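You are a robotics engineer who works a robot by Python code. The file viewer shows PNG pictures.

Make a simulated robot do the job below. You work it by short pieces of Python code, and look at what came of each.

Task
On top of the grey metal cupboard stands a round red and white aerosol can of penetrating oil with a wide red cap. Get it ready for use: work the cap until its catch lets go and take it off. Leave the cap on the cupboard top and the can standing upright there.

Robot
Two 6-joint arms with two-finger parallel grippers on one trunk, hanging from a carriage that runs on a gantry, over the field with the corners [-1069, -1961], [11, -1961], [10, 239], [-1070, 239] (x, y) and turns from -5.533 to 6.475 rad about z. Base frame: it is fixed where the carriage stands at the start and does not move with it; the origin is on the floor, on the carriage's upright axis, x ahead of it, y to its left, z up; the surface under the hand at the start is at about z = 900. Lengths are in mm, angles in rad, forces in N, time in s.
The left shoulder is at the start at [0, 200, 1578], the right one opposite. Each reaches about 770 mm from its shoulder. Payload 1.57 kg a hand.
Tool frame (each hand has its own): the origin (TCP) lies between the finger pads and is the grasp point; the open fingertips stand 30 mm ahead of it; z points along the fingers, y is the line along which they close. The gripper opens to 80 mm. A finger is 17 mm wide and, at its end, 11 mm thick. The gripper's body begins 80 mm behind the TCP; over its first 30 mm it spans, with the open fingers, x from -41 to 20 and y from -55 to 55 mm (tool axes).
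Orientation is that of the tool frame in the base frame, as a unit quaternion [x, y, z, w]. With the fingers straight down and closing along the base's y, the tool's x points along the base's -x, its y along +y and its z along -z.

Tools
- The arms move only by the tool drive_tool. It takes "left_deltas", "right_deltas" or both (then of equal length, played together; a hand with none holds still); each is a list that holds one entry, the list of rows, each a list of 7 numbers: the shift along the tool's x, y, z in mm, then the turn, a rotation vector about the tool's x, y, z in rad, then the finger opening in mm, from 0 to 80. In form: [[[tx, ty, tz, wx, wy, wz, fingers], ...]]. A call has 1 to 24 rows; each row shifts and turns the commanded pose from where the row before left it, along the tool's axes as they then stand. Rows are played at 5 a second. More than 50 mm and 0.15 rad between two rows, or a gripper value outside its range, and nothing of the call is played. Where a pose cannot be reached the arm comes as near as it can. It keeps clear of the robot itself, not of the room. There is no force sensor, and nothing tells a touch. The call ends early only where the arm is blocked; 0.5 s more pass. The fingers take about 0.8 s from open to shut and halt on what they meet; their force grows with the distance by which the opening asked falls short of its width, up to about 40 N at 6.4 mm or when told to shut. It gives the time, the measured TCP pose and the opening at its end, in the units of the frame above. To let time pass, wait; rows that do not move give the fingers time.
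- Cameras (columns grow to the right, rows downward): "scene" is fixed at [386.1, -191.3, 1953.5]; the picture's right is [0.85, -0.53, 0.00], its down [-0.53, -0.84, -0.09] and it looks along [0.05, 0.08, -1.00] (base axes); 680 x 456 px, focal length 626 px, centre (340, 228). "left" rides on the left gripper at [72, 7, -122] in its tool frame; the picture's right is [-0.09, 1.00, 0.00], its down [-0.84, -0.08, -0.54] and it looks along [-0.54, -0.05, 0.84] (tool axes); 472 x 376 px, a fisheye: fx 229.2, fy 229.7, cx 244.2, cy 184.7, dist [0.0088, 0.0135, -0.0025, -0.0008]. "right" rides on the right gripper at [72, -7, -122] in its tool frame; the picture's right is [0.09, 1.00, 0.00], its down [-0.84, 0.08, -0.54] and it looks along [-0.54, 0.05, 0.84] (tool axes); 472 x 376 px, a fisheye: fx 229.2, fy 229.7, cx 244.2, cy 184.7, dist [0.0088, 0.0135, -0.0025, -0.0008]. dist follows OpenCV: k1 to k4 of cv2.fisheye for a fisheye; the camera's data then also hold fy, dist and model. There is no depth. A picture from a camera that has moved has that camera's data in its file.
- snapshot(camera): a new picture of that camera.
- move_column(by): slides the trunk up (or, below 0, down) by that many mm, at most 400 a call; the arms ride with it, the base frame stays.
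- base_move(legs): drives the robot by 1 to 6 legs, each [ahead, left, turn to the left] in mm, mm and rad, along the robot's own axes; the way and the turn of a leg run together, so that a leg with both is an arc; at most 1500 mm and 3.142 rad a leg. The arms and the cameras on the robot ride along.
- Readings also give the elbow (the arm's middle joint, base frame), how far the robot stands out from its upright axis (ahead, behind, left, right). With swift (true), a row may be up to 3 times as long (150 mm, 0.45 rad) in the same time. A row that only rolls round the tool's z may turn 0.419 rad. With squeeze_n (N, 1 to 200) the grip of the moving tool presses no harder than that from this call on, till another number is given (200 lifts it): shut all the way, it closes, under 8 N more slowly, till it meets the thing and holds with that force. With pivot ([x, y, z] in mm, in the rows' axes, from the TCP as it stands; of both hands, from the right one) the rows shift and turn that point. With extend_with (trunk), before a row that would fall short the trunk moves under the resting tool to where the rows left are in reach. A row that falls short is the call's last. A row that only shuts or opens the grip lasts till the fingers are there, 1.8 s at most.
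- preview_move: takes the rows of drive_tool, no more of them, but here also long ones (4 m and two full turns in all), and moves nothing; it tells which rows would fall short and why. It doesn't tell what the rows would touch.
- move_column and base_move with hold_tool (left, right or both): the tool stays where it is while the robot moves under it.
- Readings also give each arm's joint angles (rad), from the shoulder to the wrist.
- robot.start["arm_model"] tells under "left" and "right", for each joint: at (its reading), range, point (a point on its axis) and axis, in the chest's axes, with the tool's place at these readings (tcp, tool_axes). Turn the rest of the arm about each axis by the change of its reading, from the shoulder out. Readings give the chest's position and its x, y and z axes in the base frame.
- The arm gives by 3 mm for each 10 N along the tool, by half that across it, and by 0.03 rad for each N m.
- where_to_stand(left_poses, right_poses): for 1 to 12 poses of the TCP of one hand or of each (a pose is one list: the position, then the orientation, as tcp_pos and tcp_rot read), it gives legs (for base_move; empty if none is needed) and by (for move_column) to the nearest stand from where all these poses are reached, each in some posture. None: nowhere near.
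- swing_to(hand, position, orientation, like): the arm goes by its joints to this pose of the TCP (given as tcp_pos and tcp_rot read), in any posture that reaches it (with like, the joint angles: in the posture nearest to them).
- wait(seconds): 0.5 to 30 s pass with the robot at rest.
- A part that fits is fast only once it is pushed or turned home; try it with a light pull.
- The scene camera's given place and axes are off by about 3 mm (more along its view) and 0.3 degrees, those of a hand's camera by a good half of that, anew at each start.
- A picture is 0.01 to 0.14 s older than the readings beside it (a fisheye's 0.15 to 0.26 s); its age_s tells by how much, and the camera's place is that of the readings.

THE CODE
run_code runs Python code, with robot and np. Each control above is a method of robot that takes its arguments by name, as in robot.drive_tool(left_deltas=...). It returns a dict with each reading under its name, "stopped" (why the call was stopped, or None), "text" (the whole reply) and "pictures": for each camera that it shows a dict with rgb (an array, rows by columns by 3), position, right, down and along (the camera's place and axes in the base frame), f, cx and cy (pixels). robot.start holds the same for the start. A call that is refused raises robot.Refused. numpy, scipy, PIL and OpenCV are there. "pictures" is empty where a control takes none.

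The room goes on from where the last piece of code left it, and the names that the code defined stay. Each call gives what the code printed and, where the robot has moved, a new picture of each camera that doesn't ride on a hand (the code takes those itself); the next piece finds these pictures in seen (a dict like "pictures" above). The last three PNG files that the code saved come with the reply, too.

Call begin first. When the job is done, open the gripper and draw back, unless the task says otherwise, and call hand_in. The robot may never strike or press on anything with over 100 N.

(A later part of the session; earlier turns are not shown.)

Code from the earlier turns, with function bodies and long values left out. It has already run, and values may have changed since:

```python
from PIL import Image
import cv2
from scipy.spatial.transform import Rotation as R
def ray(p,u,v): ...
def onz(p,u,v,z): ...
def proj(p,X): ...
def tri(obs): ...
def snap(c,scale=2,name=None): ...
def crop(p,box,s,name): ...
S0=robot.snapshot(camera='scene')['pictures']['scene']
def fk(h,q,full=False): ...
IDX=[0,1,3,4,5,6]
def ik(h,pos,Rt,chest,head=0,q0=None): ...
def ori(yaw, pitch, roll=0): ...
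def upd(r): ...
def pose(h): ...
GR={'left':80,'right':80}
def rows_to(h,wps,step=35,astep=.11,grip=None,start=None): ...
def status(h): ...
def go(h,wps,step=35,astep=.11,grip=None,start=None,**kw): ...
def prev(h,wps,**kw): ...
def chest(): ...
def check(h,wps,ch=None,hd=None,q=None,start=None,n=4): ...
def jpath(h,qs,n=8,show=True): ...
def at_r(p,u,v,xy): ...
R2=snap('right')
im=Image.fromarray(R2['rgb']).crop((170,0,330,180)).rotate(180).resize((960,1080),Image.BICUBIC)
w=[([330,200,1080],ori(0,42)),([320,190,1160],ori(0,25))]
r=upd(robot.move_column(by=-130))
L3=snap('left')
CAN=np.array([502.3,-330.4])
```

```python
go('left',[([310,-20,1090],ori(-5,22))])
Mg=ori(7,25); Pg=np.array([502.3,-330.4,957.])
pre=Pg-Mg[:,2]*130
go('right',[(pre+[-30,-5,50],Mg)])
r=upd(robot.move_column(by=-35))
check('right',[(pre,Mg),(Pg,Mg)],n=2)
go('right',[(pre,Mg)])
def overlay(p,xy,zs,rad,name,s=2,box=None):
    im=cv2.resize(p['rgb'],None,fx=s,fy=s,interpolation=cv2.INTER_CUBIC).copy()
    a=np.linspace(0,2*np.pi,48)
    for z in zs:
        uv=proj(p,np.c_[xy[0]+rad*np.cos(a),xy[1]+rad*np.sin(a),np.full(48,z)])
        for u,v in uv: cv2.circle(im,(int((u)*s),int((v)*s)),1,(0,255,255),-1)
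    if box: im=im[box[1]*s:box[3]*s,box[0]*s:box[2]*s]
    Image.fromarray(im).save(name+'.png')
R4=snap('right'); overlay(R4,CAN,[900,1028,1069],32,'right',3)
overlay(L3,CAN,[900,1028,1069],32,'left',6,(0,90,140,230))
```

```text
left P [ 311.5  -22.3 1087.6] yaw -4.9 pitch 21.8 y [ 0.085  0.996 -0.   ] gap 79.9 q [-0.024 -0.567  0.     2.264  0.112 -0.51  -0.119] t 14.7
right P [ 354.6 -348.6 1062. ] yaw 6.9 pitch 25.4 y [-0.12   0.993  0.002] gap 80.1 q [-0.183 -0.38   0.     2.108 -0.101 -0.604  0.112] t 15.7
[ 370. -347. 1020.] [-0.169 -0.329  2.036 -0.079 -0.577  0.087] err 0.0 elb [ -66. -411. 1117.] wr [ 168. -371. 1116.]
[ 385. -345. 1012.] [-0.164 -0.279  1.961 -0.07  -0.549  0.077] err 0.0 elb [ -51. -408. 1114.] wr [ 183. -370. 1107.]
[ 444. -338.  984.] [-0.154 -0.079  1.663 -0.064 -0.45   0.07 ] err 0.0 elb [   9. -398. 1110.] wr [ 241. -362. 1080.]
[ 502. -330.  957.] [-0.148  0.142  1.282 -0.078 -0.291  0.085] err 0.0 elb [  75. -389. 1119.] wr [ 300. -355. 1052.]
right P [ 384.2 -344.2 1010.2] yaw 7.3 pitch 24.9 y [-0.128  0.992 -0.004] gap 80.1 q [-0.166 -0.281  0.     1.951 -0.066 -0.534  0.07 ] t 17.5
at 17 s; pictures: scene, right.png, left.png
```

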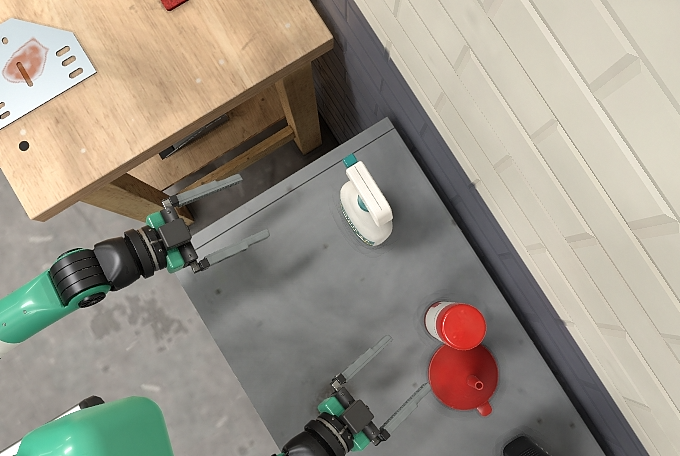

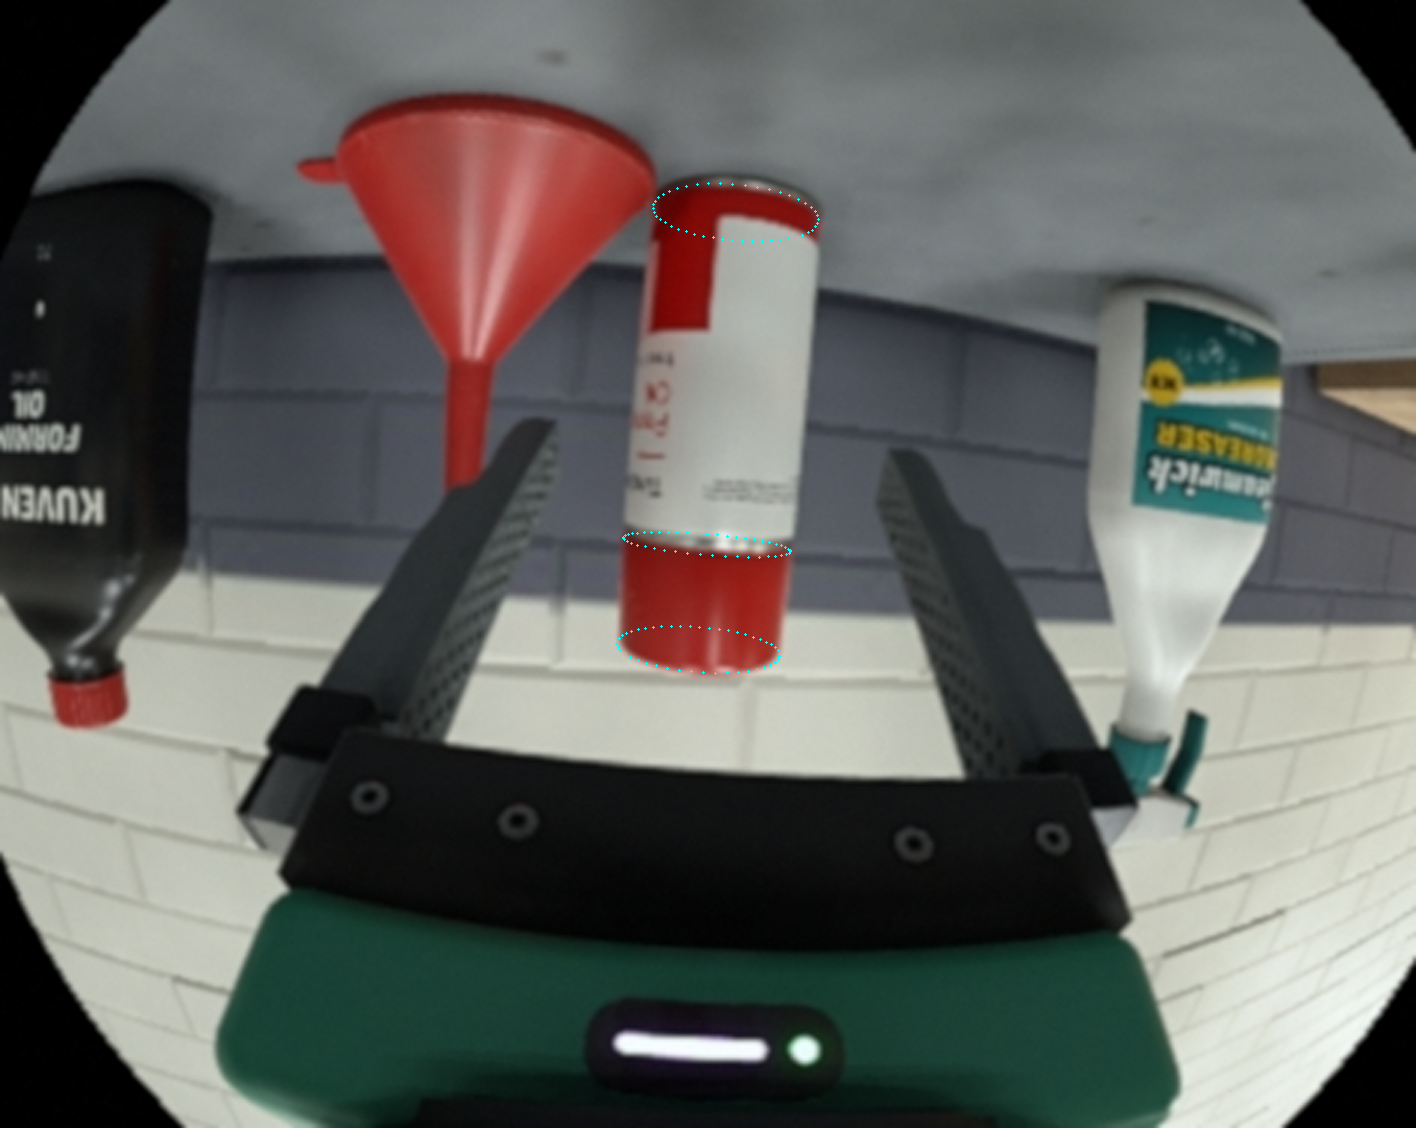

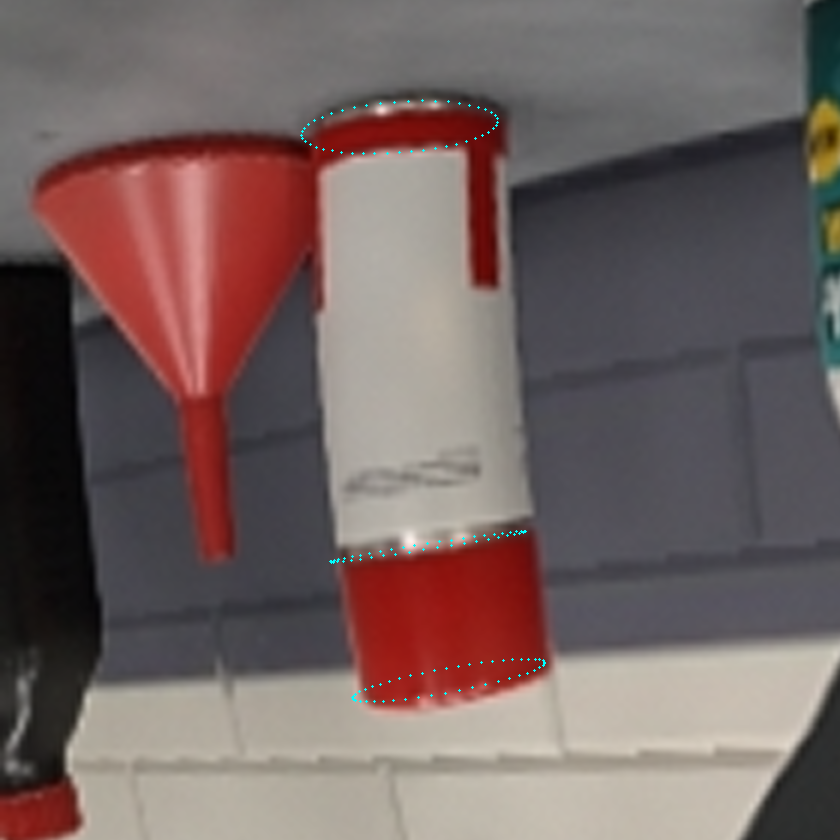

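```python
w=[([300,-110,1060],ori(-50,30))]
check('left',w,n=2)
go('left',w)
Pg=np.array([503.,-330.,957.])
go('right',[(Pg-Mg[:,2]*35,Mg)],step=20)
R5=snap('right'); L5=snap('left'); overlay(R5,[503,-330],[900,1028,1069],32,'right',2)
```

```text
[ 305.  -66. 1056.] [ 0.209 -0.473  2.289  0.761 -0.96  -0.855] err 0.3 elb [-106.  -23. 1130.] wr [ 125.   26. 1154.]
[ 300. -110. 1060.] [ 0.019 -0.432  2.227  0.803 -0.96  -0.972] err 41.7 elb [ -97.   -2. 1126.] wr [ 140.    2. 1145.]
left P [ 305.5  -67.3 1056.6] yaw -26.7 pitch 25.9 y [0.456 0.89  0.016] gap 79.9 q [ 0.206 -0.475  0.     2.292  0.752 -0.956 -0.848] t 18.8
right P [ 472.6 -334.   972.3] yaw 6.6 pitch 24.8 y [-0.116  0.993 -0.003] gap 80.1 q [-0.159  0.021  0.     1.497 -0.096 -0.382  0.101] t 20.5
at 21 s; pictures: scene, left.png, right.png
```

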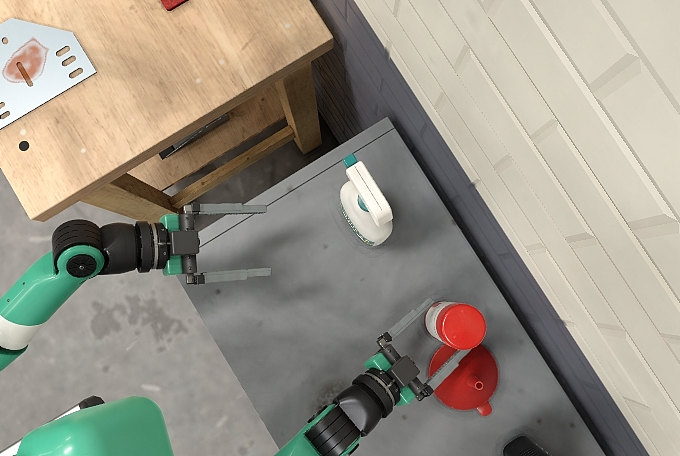

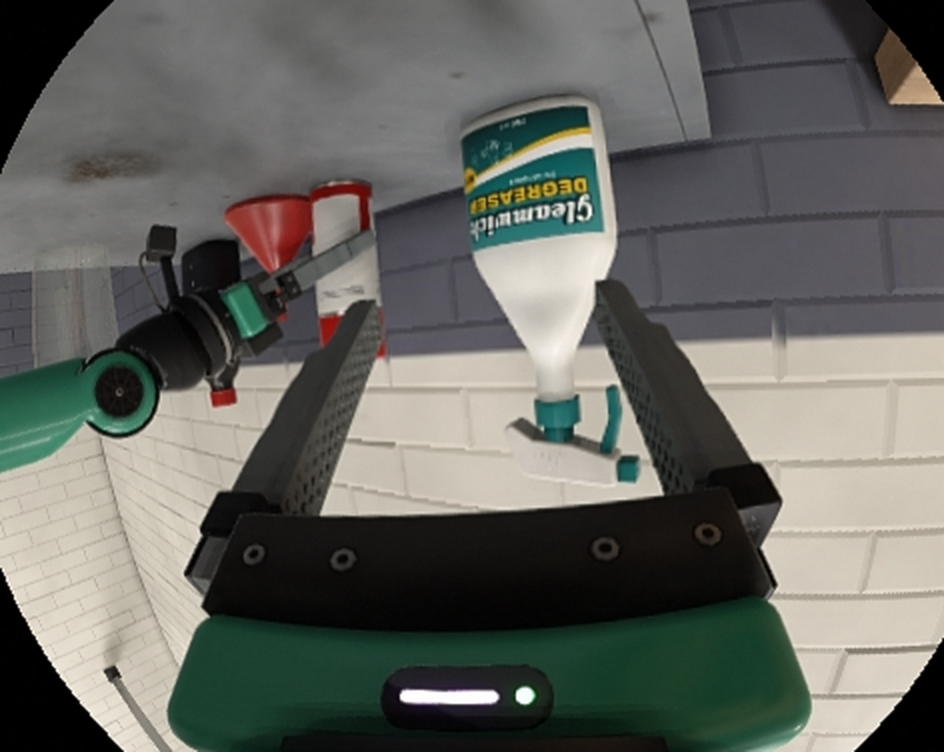

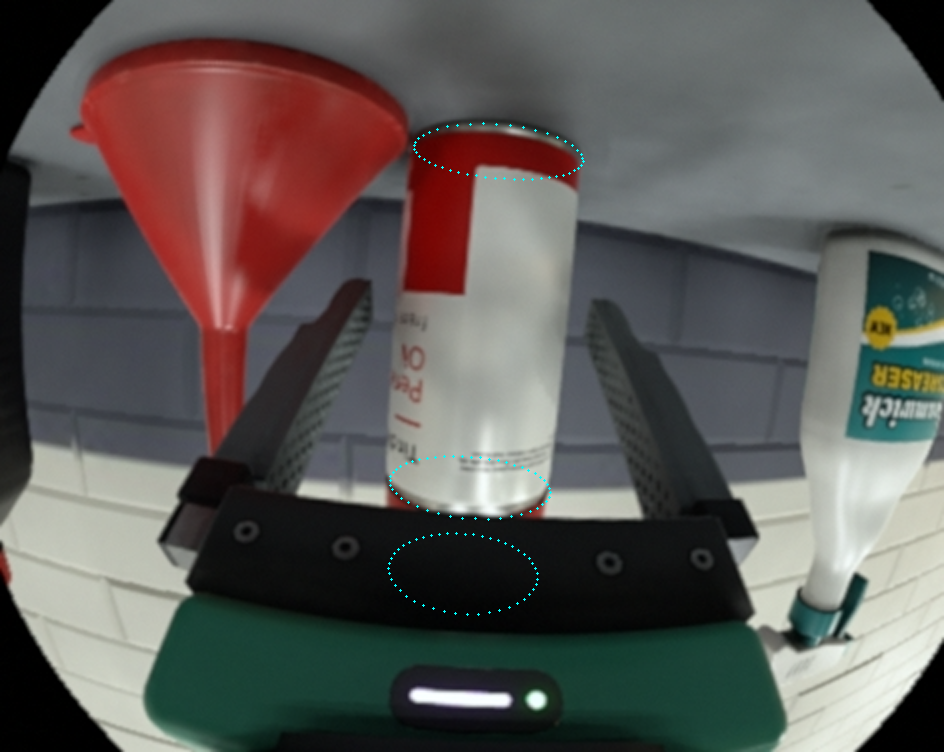

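```python
def grip(h,g,n=1,**kw):
    GR[h]=g
    r=upd(robot.drive_tool(**{h+'_deltas':[[[0,0,0,0,0,0,g]]*n]},**kw)); status(h); return r
Pg=np.array([503.,-330.8,957.])
go('right',[(Pg,Mg)],step=12)
grip('right',0,squeeze_n=15)
grip('right',0,n=3,squeeze_n=200)
R6=snap('right'); L6=snap('left')
```

```text
right P [ 502.3 -330.   956.1] yaw 6.9 pitch 25.0 y [-0.12   0.993  0.002] gap 80.1 q [-0.152  0.143  0.     1.278 -0.093 -0.29   0.105] t 21.7
right P [ 502.6 -329.5  956.2] yaw 7.3 pitch 25.1 y [-0.125  0.992  0.003] gap 65.3 q [-0.15   0.145  0.     1.276 -0.072 -0.288  0.08 ] t 24.4
right P [ 502.7 -329.7  956.3] yaw 7.3 pitch 25.1 y [-0.125  0.992  0.003] gap 65.2 q [-0.15   0.145  0.     1.276 -0.07  -0.288  0.079] t 25.1
at 25 s; pictures: scene, right.png, left.png
```

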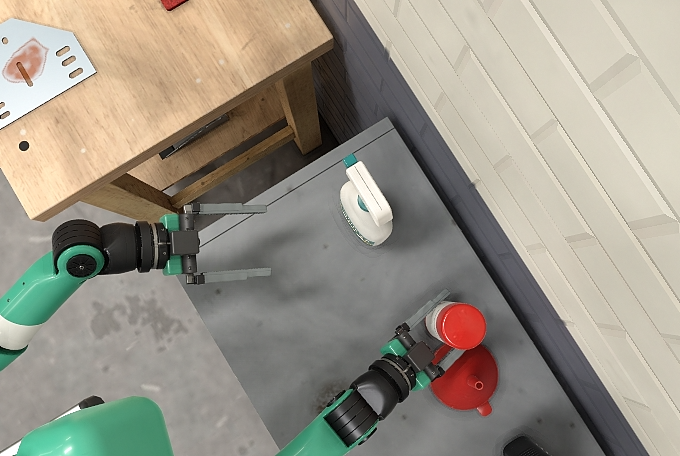

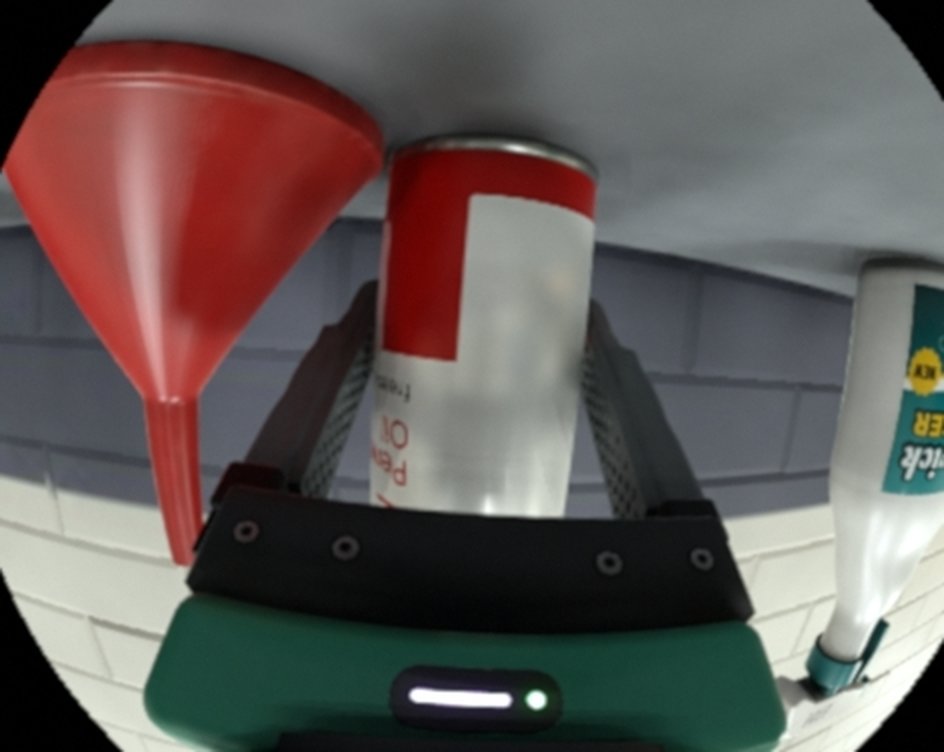

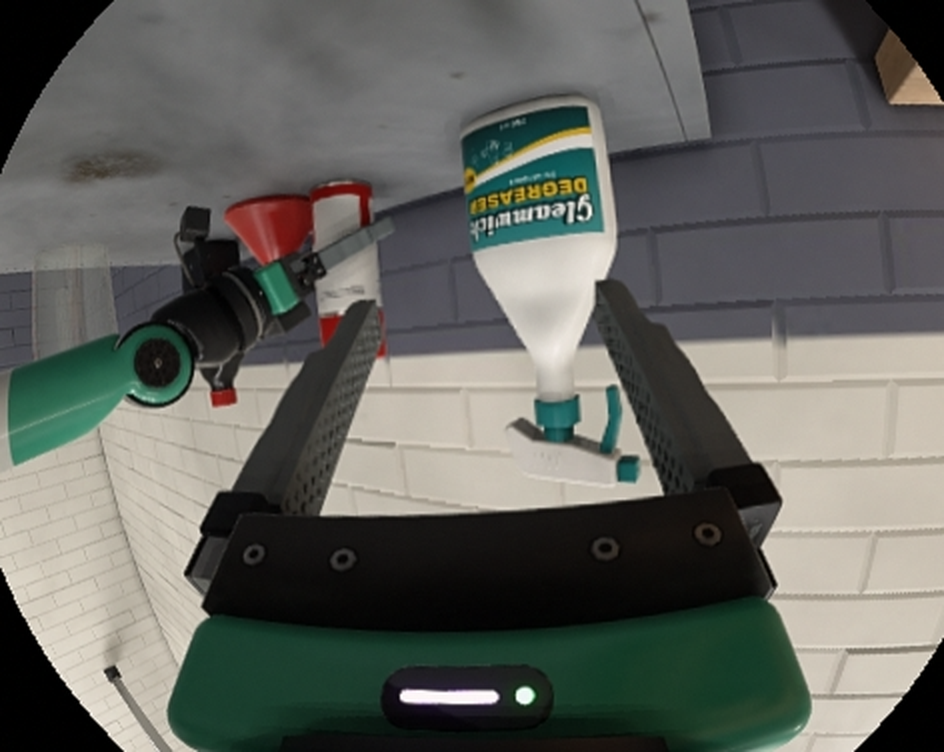

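```python
ch,hd=chest(); print(ch)
for W in ([350,-230],[390,-240]):
  for dz in (0,50):
    c=ch+[0,0,dz]
    print(W,dz)
    for y in (30,40,50):
        q,e=ik('right',[*W,957],ori(y,25),c,hd,np.array([0,0,0,1.6,-.7,-.7,.7])); print('  R',y,q[IDX],round(e,1))
    for y in (-30,-45,-60):
        q,e=ik('left',[*W,1052],ori(y,5),c,hd,np.array([0,0,0,1.6,.9,-.7,-.9])); print('  L',y,q[IDX],round(e,1))
```

```text
[  -0.3 -200.1 1414.6]
[350, -230] 0
  R 30 [-0.373 -0.251  1.704  0.412 -0.35  -0.455] 0.0
  R 40 [-0.197 -0.214  1.673  0.921 -0.579 -1.062] 0.0
  R 50 [-0.062 -0.144  1.609  1.076 -0.843 -1.308] 0.0
  L -30 [-0.644 -0.237  1.777  2.006  0.134 -1.998] 0.0
  L -45 [-0.354 -0.208  1.752  1.421 -0.434 -1.446] 0.0
  L -60 [-0.146 -0.089  1.639  1.476 -0.901 -1.528] 0.0
[350, -230] 50
  R 30 [-0.373 -0.19   1.426  0.919 -0.174 -0.977] 0.0
  R 40 [-0.197 -0.154  1.393  1.258 -0.476 -1.45 ] 0.0
  R 50 [-0.063 -0.083  1.323  1.279 -0.756 -1.599] 0.0
  L -30 [-0.644 -0.191  1.518  0.663  0.198 -0.643] 0.0
  L -45 [-0.354 -0.162  1.492  1.878 -0.451 -1.95 ] 0.0
  L -60 [-0.146 -0.043  1.371  1.653 -0.899 -1.812] 0.0
[390, -240] 0
  R 30 [-0.265 -0.139  1.604  0.617 -0.414 -0.688] 0.0
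  R 40 [-0.123 -0.091  1.557  0.967 -0.644 -1.128] 0.0
  R 50 [-0.015 -0.013  1.473  1.094 -0.883 -1.344] 0.0
  L -30 [-0.575 -0.112  1.662 -0.667 -0.085  0.67 ] 0.0
  L -45 [-0.335 -0.074  1.623  1.415 -0.453 -1.44 ] 0.0
  L -60 [-0.16   0.048  1.486  1.488 -0.885 -1.547] 0.0
[390, -240] 50
  R 30 [-0.265 -0.077  1.317  1.112 -0.263 -1.21 ] 0.0
  R 40 [-0.123 -0.028  1.264  1.277 -0.542 -1.5  ] 0.0
  R 50 [-0.015  0.055  1.166  1.295 -0.794 -1.643] 0.0
  L -30 [-0.575 -0.066  1.396  0.331  0.162 -0.322] 0.0
  L -45 [-0.335 -0.027  1.353  1.868 -0.469 -1.944] 0.0
  L -60 [-0.16   0.102  1.198  1.68  -0.888 -1.849] 0.0
at 25 s; pictures: none, as the robot has not moved
```

```python
P_pick,M_pick=pose('right')
def Rz(d): return R.from_euler('z',d,degrees=True).as_matrix()
w=[(P_pick+[0,5,6],M_pick),(P_pick+[0,25,22],M_pick)]
go('right',w,step=8)
MW=Rz(42-7.3)@M_pick; PW=np.array([360,-230,P_pick[2]+18])
w=[([440,-270,978],Rz(12)@M_pick),(PW,MW)]
prev('right',w)
go('right',w,step=20,astep=.07)
L7=snap('left'); R7=snap('right')
```

```text
right P [ 503.5 -304.5  978.5] yaw 7.2 pitch 25.1 y [-0.124  0.992  0.002] gap 65.2 q [-0.232  0.143  0.     1.372 -0.25  -0.396  0.278] t 26.6
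every row is in reach
right P [ 358.7 -232.   975.9] yaw 42.2 pitch 24.9 y [-0.671  0.742  0.004] gap 65.2 q [-0.155 -0.187  0.     1.724  0.901 -0.689 -1.038] t 29.1
at 29 s; pictures: scene, left.png, right.png
```

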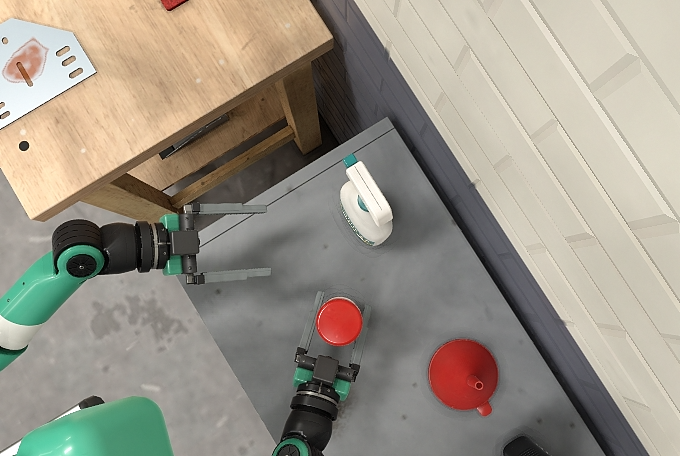

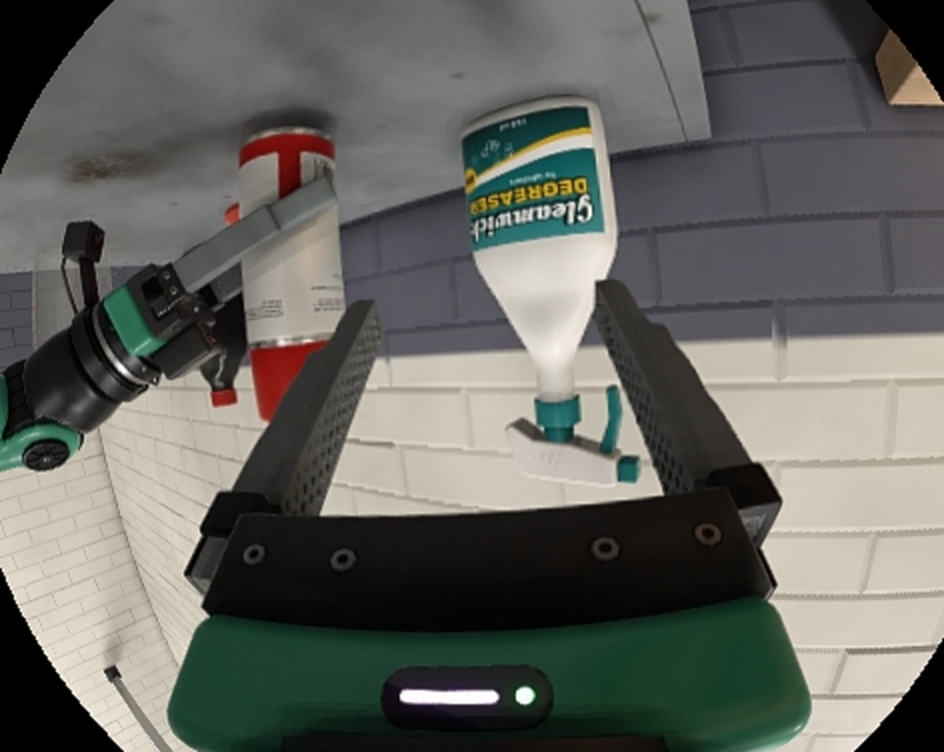

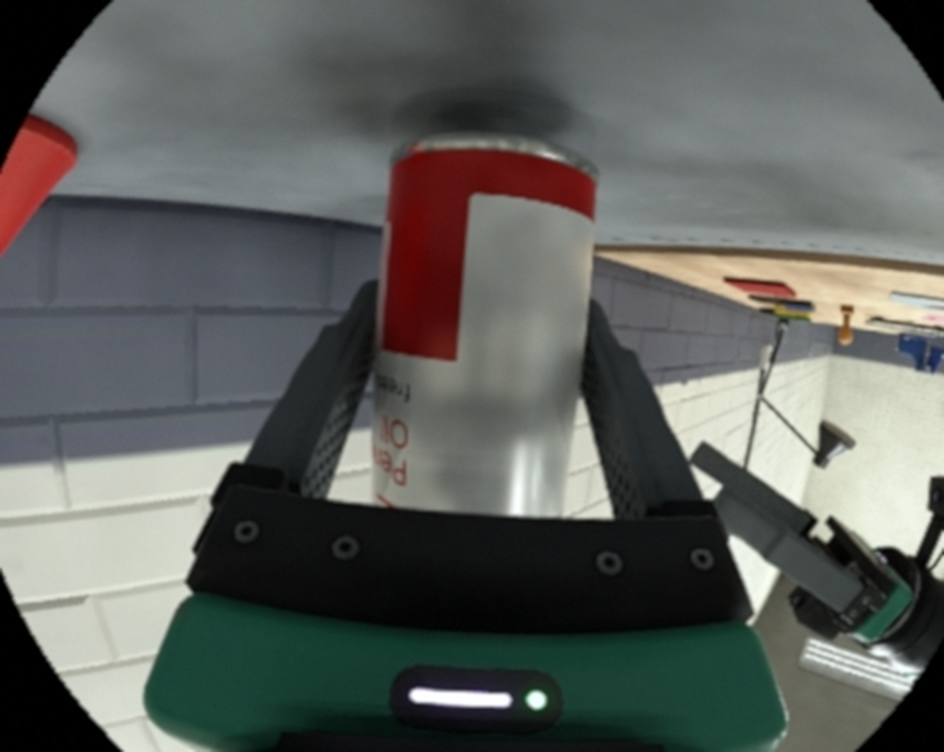

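```python
C=np.array([358.7,-232.,1069.])
ML=ori(-47,2)
w=[([305,-110,1070],ori(-32,12)),(C-ML[:,2]*85,ML)]
check('left',w+[(C,ML)],n=3)
prev('left',w+[(C,ML)])
```

```text
[ 305.  -81. 1061.] [ 0.165 -0.495  2.251  0.859 -0.856 -0.934] err 0.0 elb [-113.  -19. 1132.] wr [ 121.   19. 1143.]
[ 305.  -95. 1065.] [ 0.118 -0.506  2.203  0.987 -0.762 -1.045] err 0.0 elb [-117.  -14. 1133.] wr [ 119.   13. 1130.]
[ 305. -110. 1070.] [ 0.062 -0.508  2.149  1.137 -0.676 -1.182] err 0.0 elb [-118.   -8. 1134.] wr [ 118.    7. 1117.]
[ 304. -130. 1071.] [ 0.038 -0.478  2.082  1.297 -0.705 -1.334] err 0.0 elb [-110.   -4. 1130.] wr [ 126.    4. 1105.]
[ 302. -150. 1071.] [ 0.006 -0.441  2.008  1.437 -0.743 -1.469] err 0.0 elb [ -99.   -1. 1126.] wr [ 136.    0. 1092.]
[ 301. -170. 1072.] [-0.032 -0.396  1.928  1.56  -0.787 -1.591] err 0.0 elb [ -86.    2. 1122.] wr [ 147.   -5. 1080.]
[ 320. -191. 1071.] [-0.151 -0.327  1.877  1.54  -0.668 -1.559] err 0.0 elb [ -65.    9. 1117.] wr [ 167.  -26. 1079.]
[ 339. -211. 1070.] [-0.243 -0.251  1.815  1.518 -0.577 -1.53 ] err 0.0 elb [ -42.   10. 1113.] wr [ 186.  -47. 1078.]
[ 359. -232. 1069.] [-0.314 -0.172  1.742  1.5   -0.506 -1.51 ] err 0.0 elb [ -18.    5. 1110.] wr [ 205.  -68. 1077.]
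every row is in reach
at 29 s; pictures: scene
```

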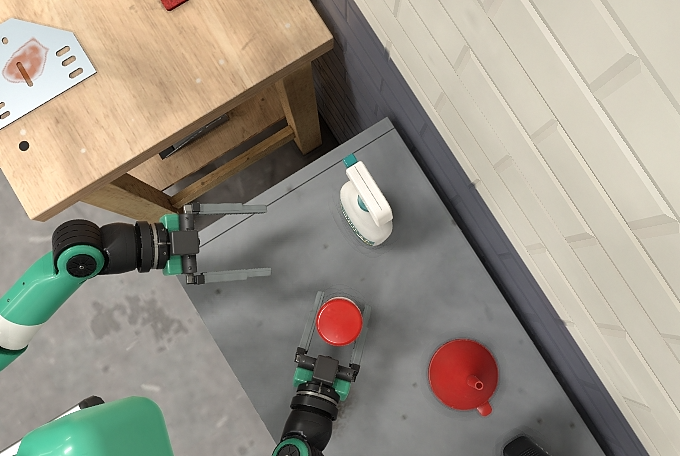

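```python
go('left',w,step=20,astep=.08)
L8=snap('left'); overlay(L8,C[:2],[919.6,1048,1089],32.5,'left',3)
im=Image.fromarray(L8['rgb']).crop((170,0,320,150)).rotate(180).resize((1050,1050),Image.BICUBIC); im.save('a.png')
```

```text
left P [ 300.1 -170.  1072.7] yaw -47.3 pitch 1.9 y [ 0.734  0.679 -0.001] gap 79.9 q [-0.024 -0.394  0.     1.923  1.566 -0.799 -1.597] t 31.2
at 31 s; pictures: scene, left.png, a.png
```

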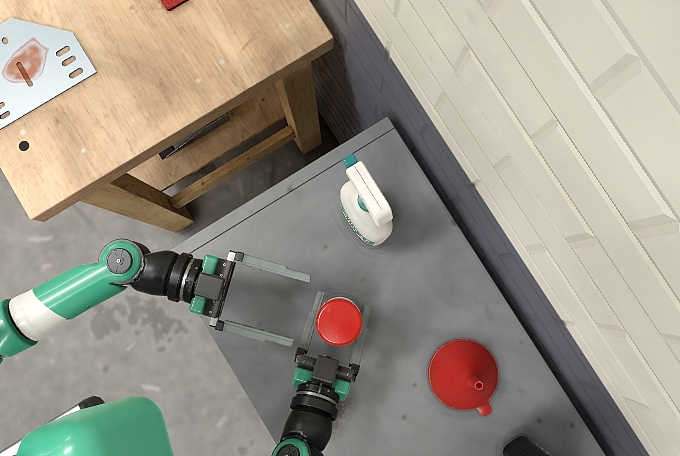

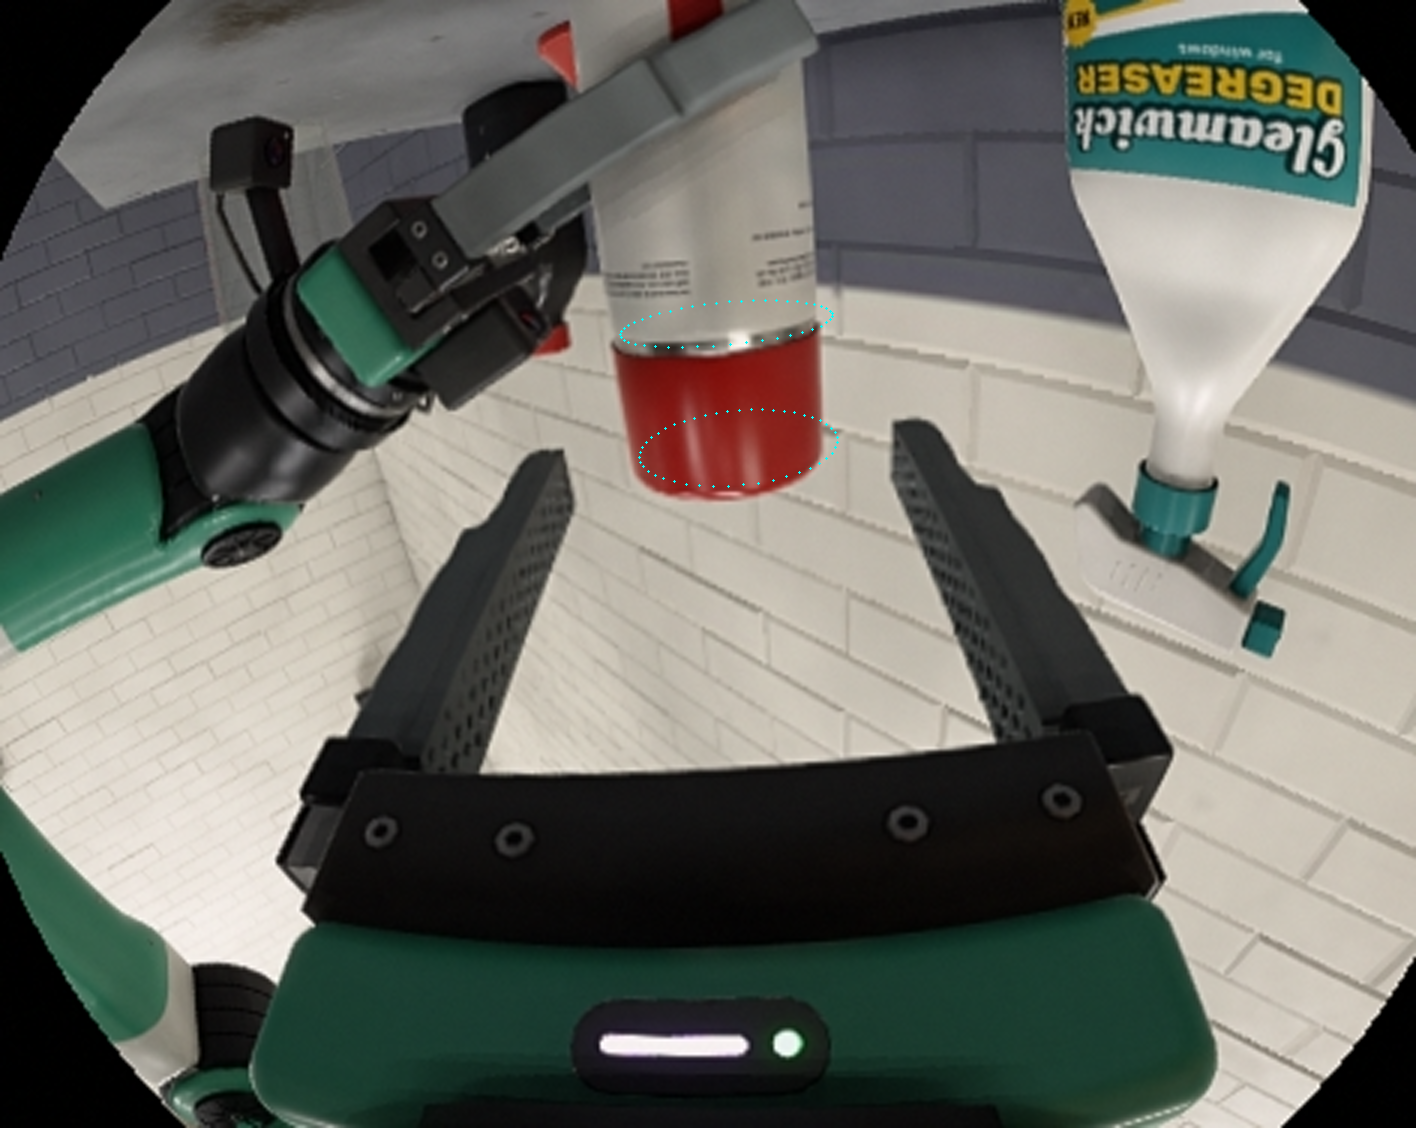

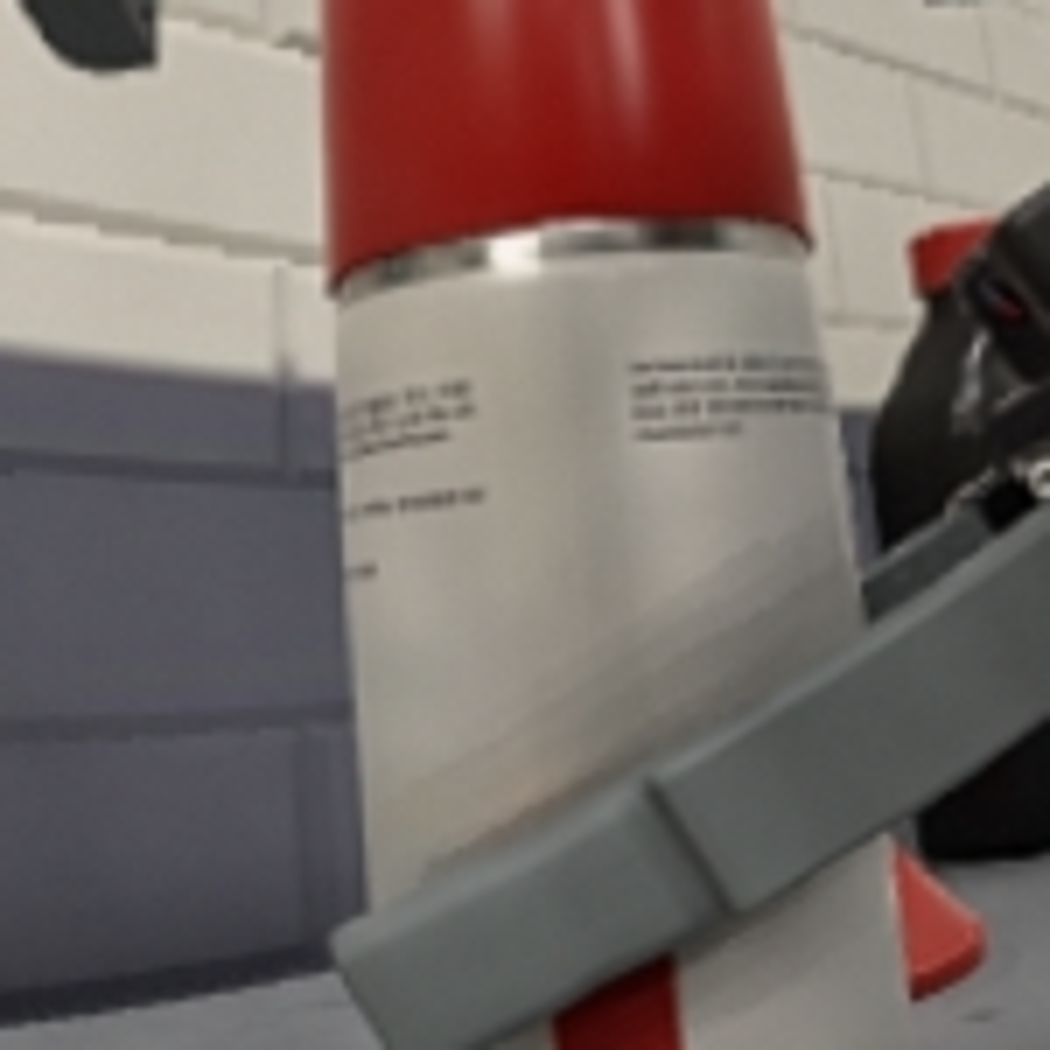

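```python
P,M=pose('left')
print(proj(L8,[P+M@[7,-40,30],P+M@[7,40,30]]), 'seen',(188,150.3),(298.3,141.3))
for u,v in ((613/3,346/3),(821/3,322/3)):
    o,d=ray(L8,u,v); print(M.T@(at_r(L8,u,v,C[:2])-C))
print(at_r(L8,720/3,353/3,C[:2]-ML[:2,2]*33),at_r(L8,730/3,498/3,C[:2]-ML[:2,2]*31))
S8=robot.snapshot(camera='scene')['pictures']['scene']
def redtop(p,box):
    a=p['rgb'].astype(int); m=(a[...,0]>150)&(a[...,0]>a[...,1]*2)
    mm=np.zeros_like(m); mm[box[1]:box[3],box[0]:box[2]]=m[box[1]:box[3],box[0]:box[2]]
    v,u=np.nonzero(mm); return u.mean()+.5,v.mean()+.5,len(u)
t=redtop(S8,(305,290,375,355)); print(t,onz(S8,t[0],t[1],1090))
crop(S8,(280,270,400,390),8,'a')
```

```text
[[188.379 150.537]
 [297.014 141.218]] seen (188, 150.3) (298.3, 141.3)
[ 18.492 -34.539  -6.338]
[18.965 28.683 -2.452]
[ 335.218 -208.717 1049.909] [ 335.467 -211.094 1093.472]
(np.float64(339.11735330836456), np.float64(322.60049937578026), 1602) [ 359.235 -231.685 1090.   ]
at 31 s; pictures: a.png
```

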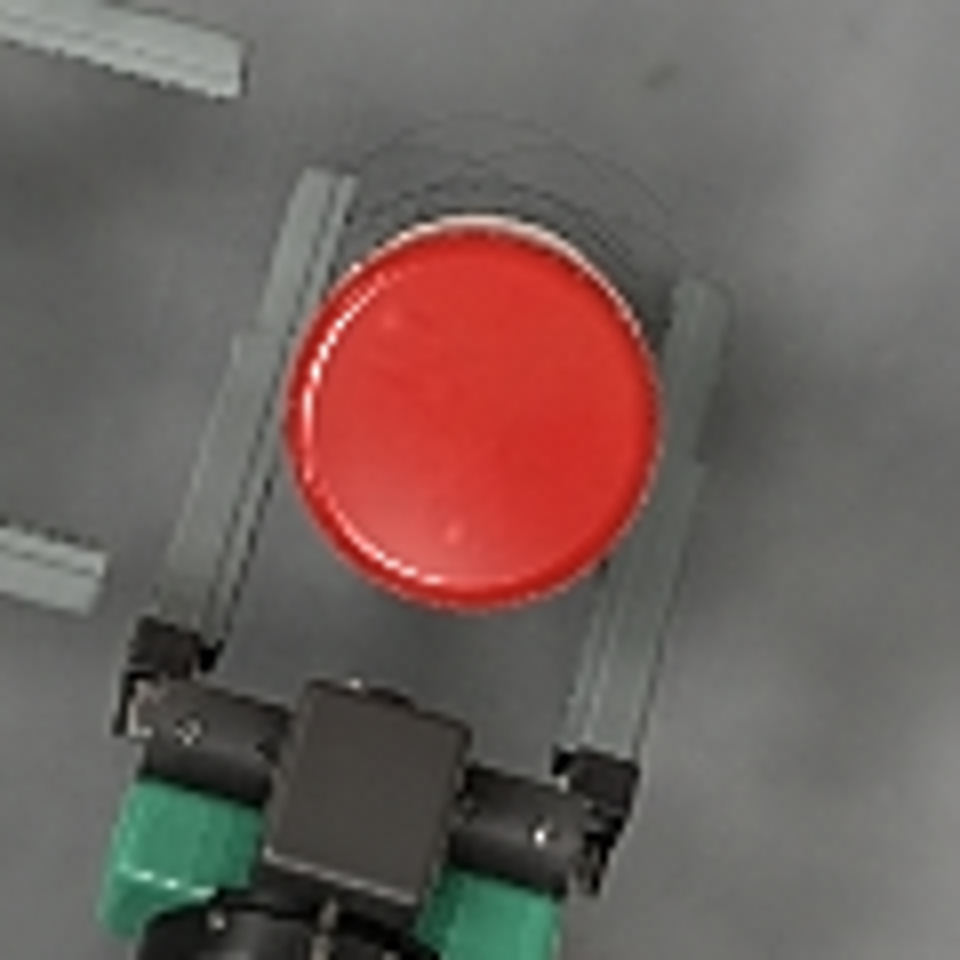

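```python
C=np.array([359.,-231.8,1070.5])-ML[:,1]*1.5
go('left',[(C-ML[:,2]*35,ML)],step=15)
L9=snap('left',name='a')
go('left',[(C+ML[:,2]*2,ML)],step=10)
L9=snap('left',3); R9=snap('right')
```

```text
left P [ 335.8 -207.8 1070.7] yaw -46.7 pitch 1.9 y [ 0.728  0.686 -0.   ] gap 79.9 q [-0.229 -0.271  0.     1.827  1.534 -0.586 -1.548] t 32.4
left P [ 358.  -233.6 1070.8] yaw -47.2 pitch 2.3 y [0.734 0.679 0.004] gap 79.9 q [-0.314 -0.173  0.     1.751  1.477 -0.51  -1.489] t 33.7
at 34 s; pictures: scene, a.png, left.png, right.png
```

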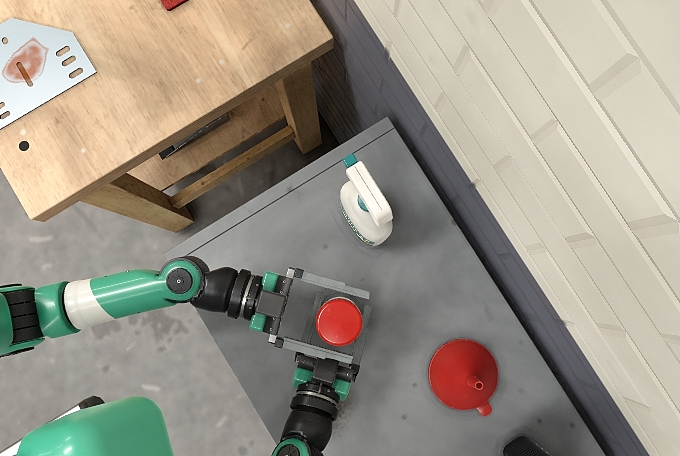

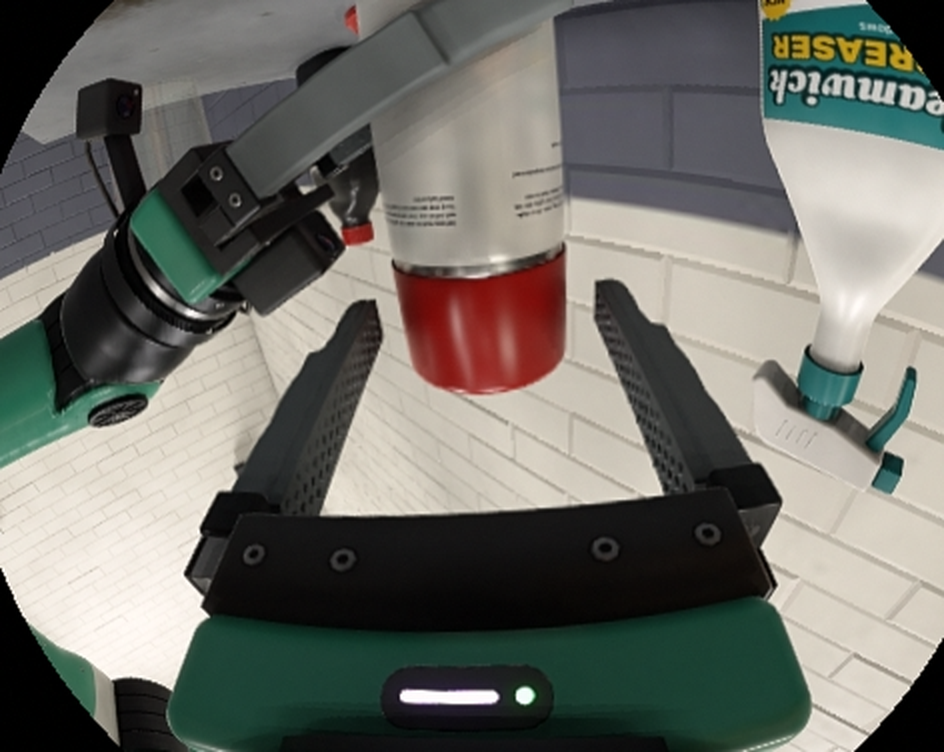

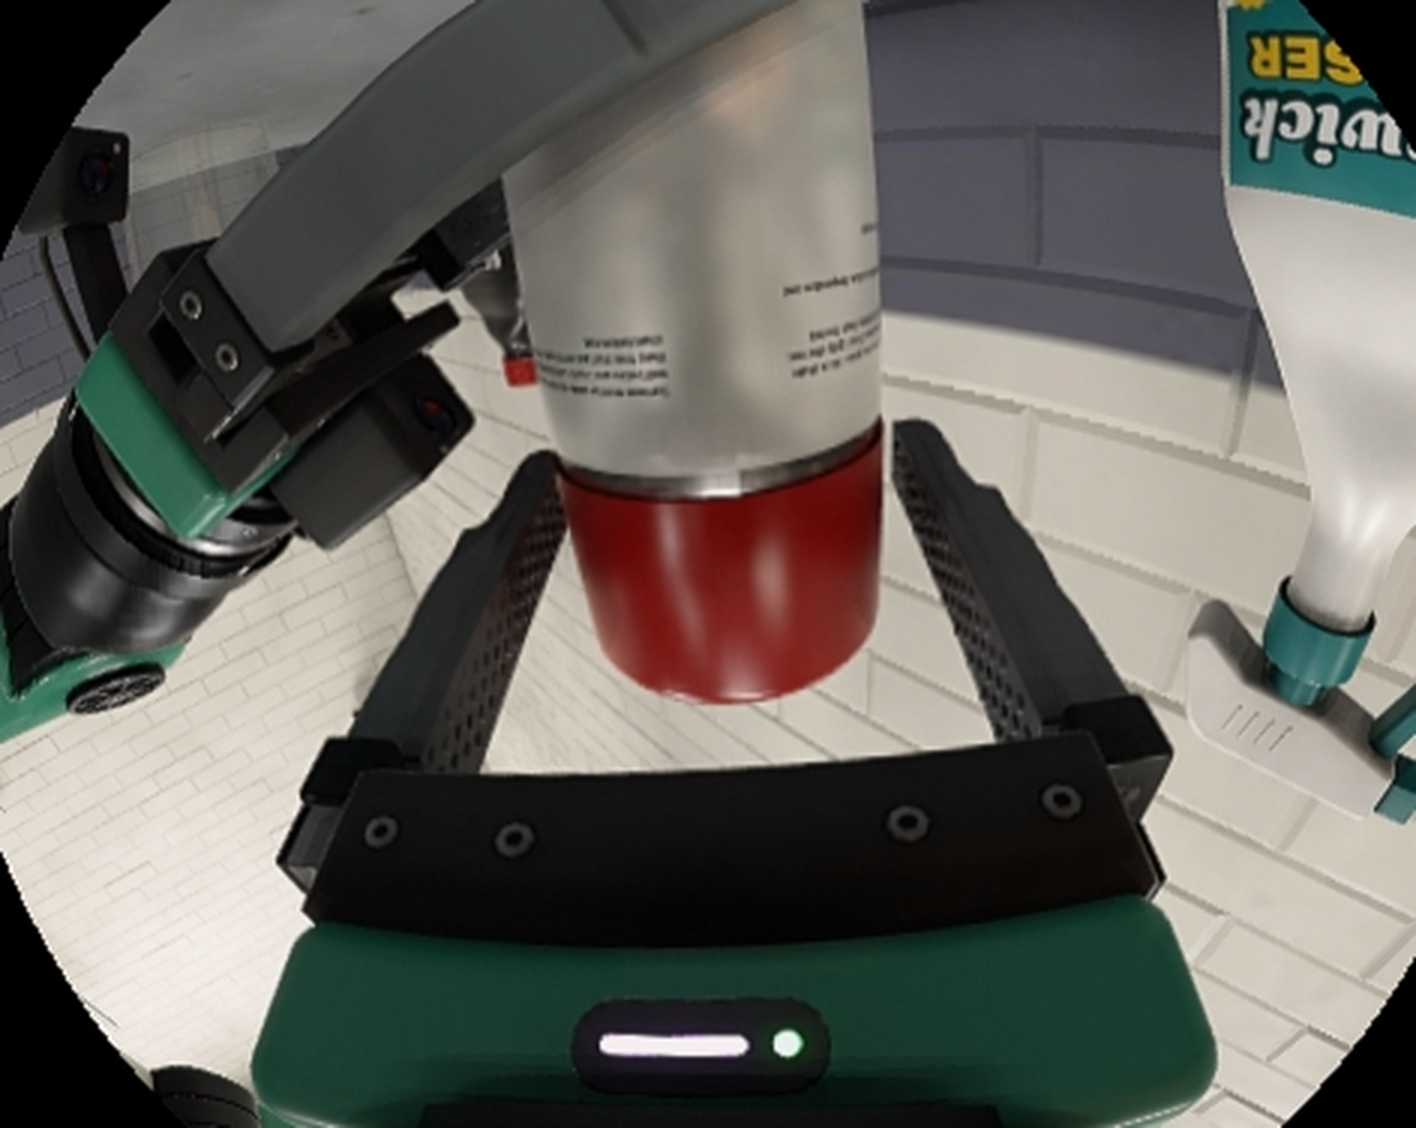

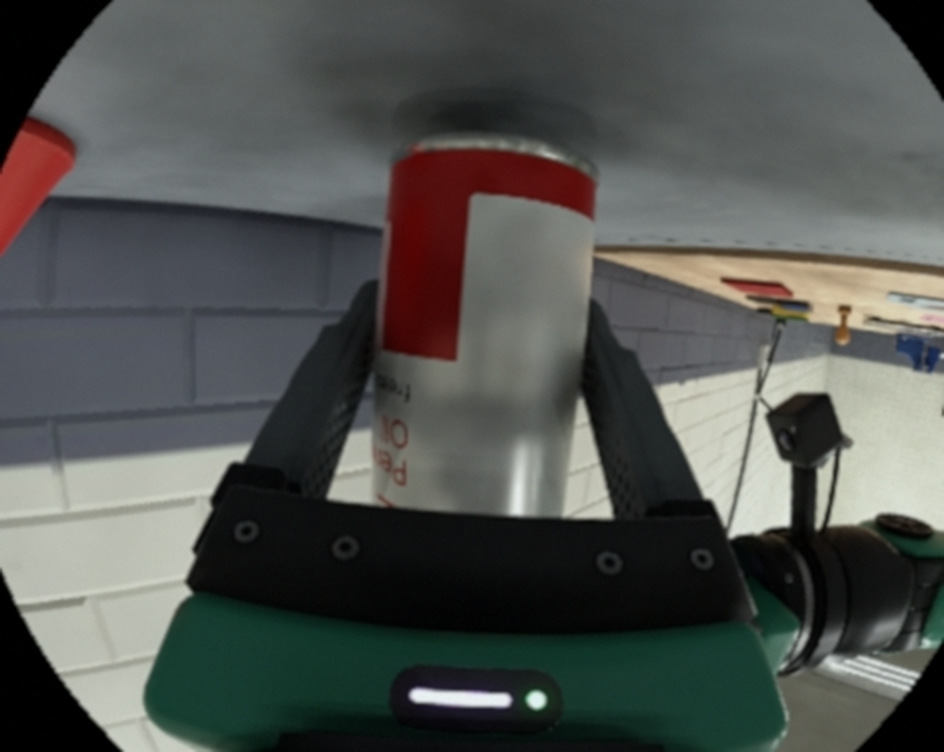

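```python
def rel(h,rows,**kw):
    r=upd(robot.drive_tool(**{h+'_deltas':[[[*map(float,x),float(GR[h])] for x in rows]]},**kw)); return r
rel('left',[[0,-1,0,0,0,0]])
status('left');status('right')
grip('left',0,squeeze_n=12); status('right')
grip('left',0,n=4,squeeze_n=200); status('right')
LA=snap('left',3)
PL0,ML0=pose('left'); PR0,MR0=pose('right')
```

```text
left P [ 358.4 -234.3 1070.7] yaw -47.2 pitch 2.3 y [0.734 0.679 0.004] gap 79.9 q [-0.319 -0.175  0.     1.752  1.478 -0.504 -1.491] t 34.3
right P [ 358.7 -232.1  975.8] yaw 42.1 pitch 24.9 y [-0.67   0.742  0.002] gap 65.2 q [-0.157 -0.187  0.     1.724  0.899 -0.689 -1.037] t 34.3
left P [ 358.9 -234.5 1070.6] yaw -47.1 pitch 2.4 y [0.733 0.681 0.005] gap 64.7 q [-0.321 -0.173  0.     1.751  1.478 -0.503 -1.491] t 35.8
right P [ 358.6 -232.2  975.8] yaw 42.0 pitch 24.8 y [-0.669  0.744  0.003] gap 65.2 q [-0.155 -0.188  0.     1.724  0.904 -0.686 -1.042] t 35.8
left P [ 358.8 -234.5 1070.7] yaw -47.1 pitch 2.2 y [0.733 0.681 0.003] gap 64.3 q [-0.321 -0.173  0.     1.751  1.48  -0.503 -1.492] t 36.7
right P [ 358.5 -232.1  975.9] yaw 42.0 pitch 24.6 y [-0.669  0.744  0.002] gap 65.2 q [-0.155 -0.188  0.     1.724  0.906 -0.688 -1.044] t 36.7
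at 37 s; pictures: scene, left.png
```

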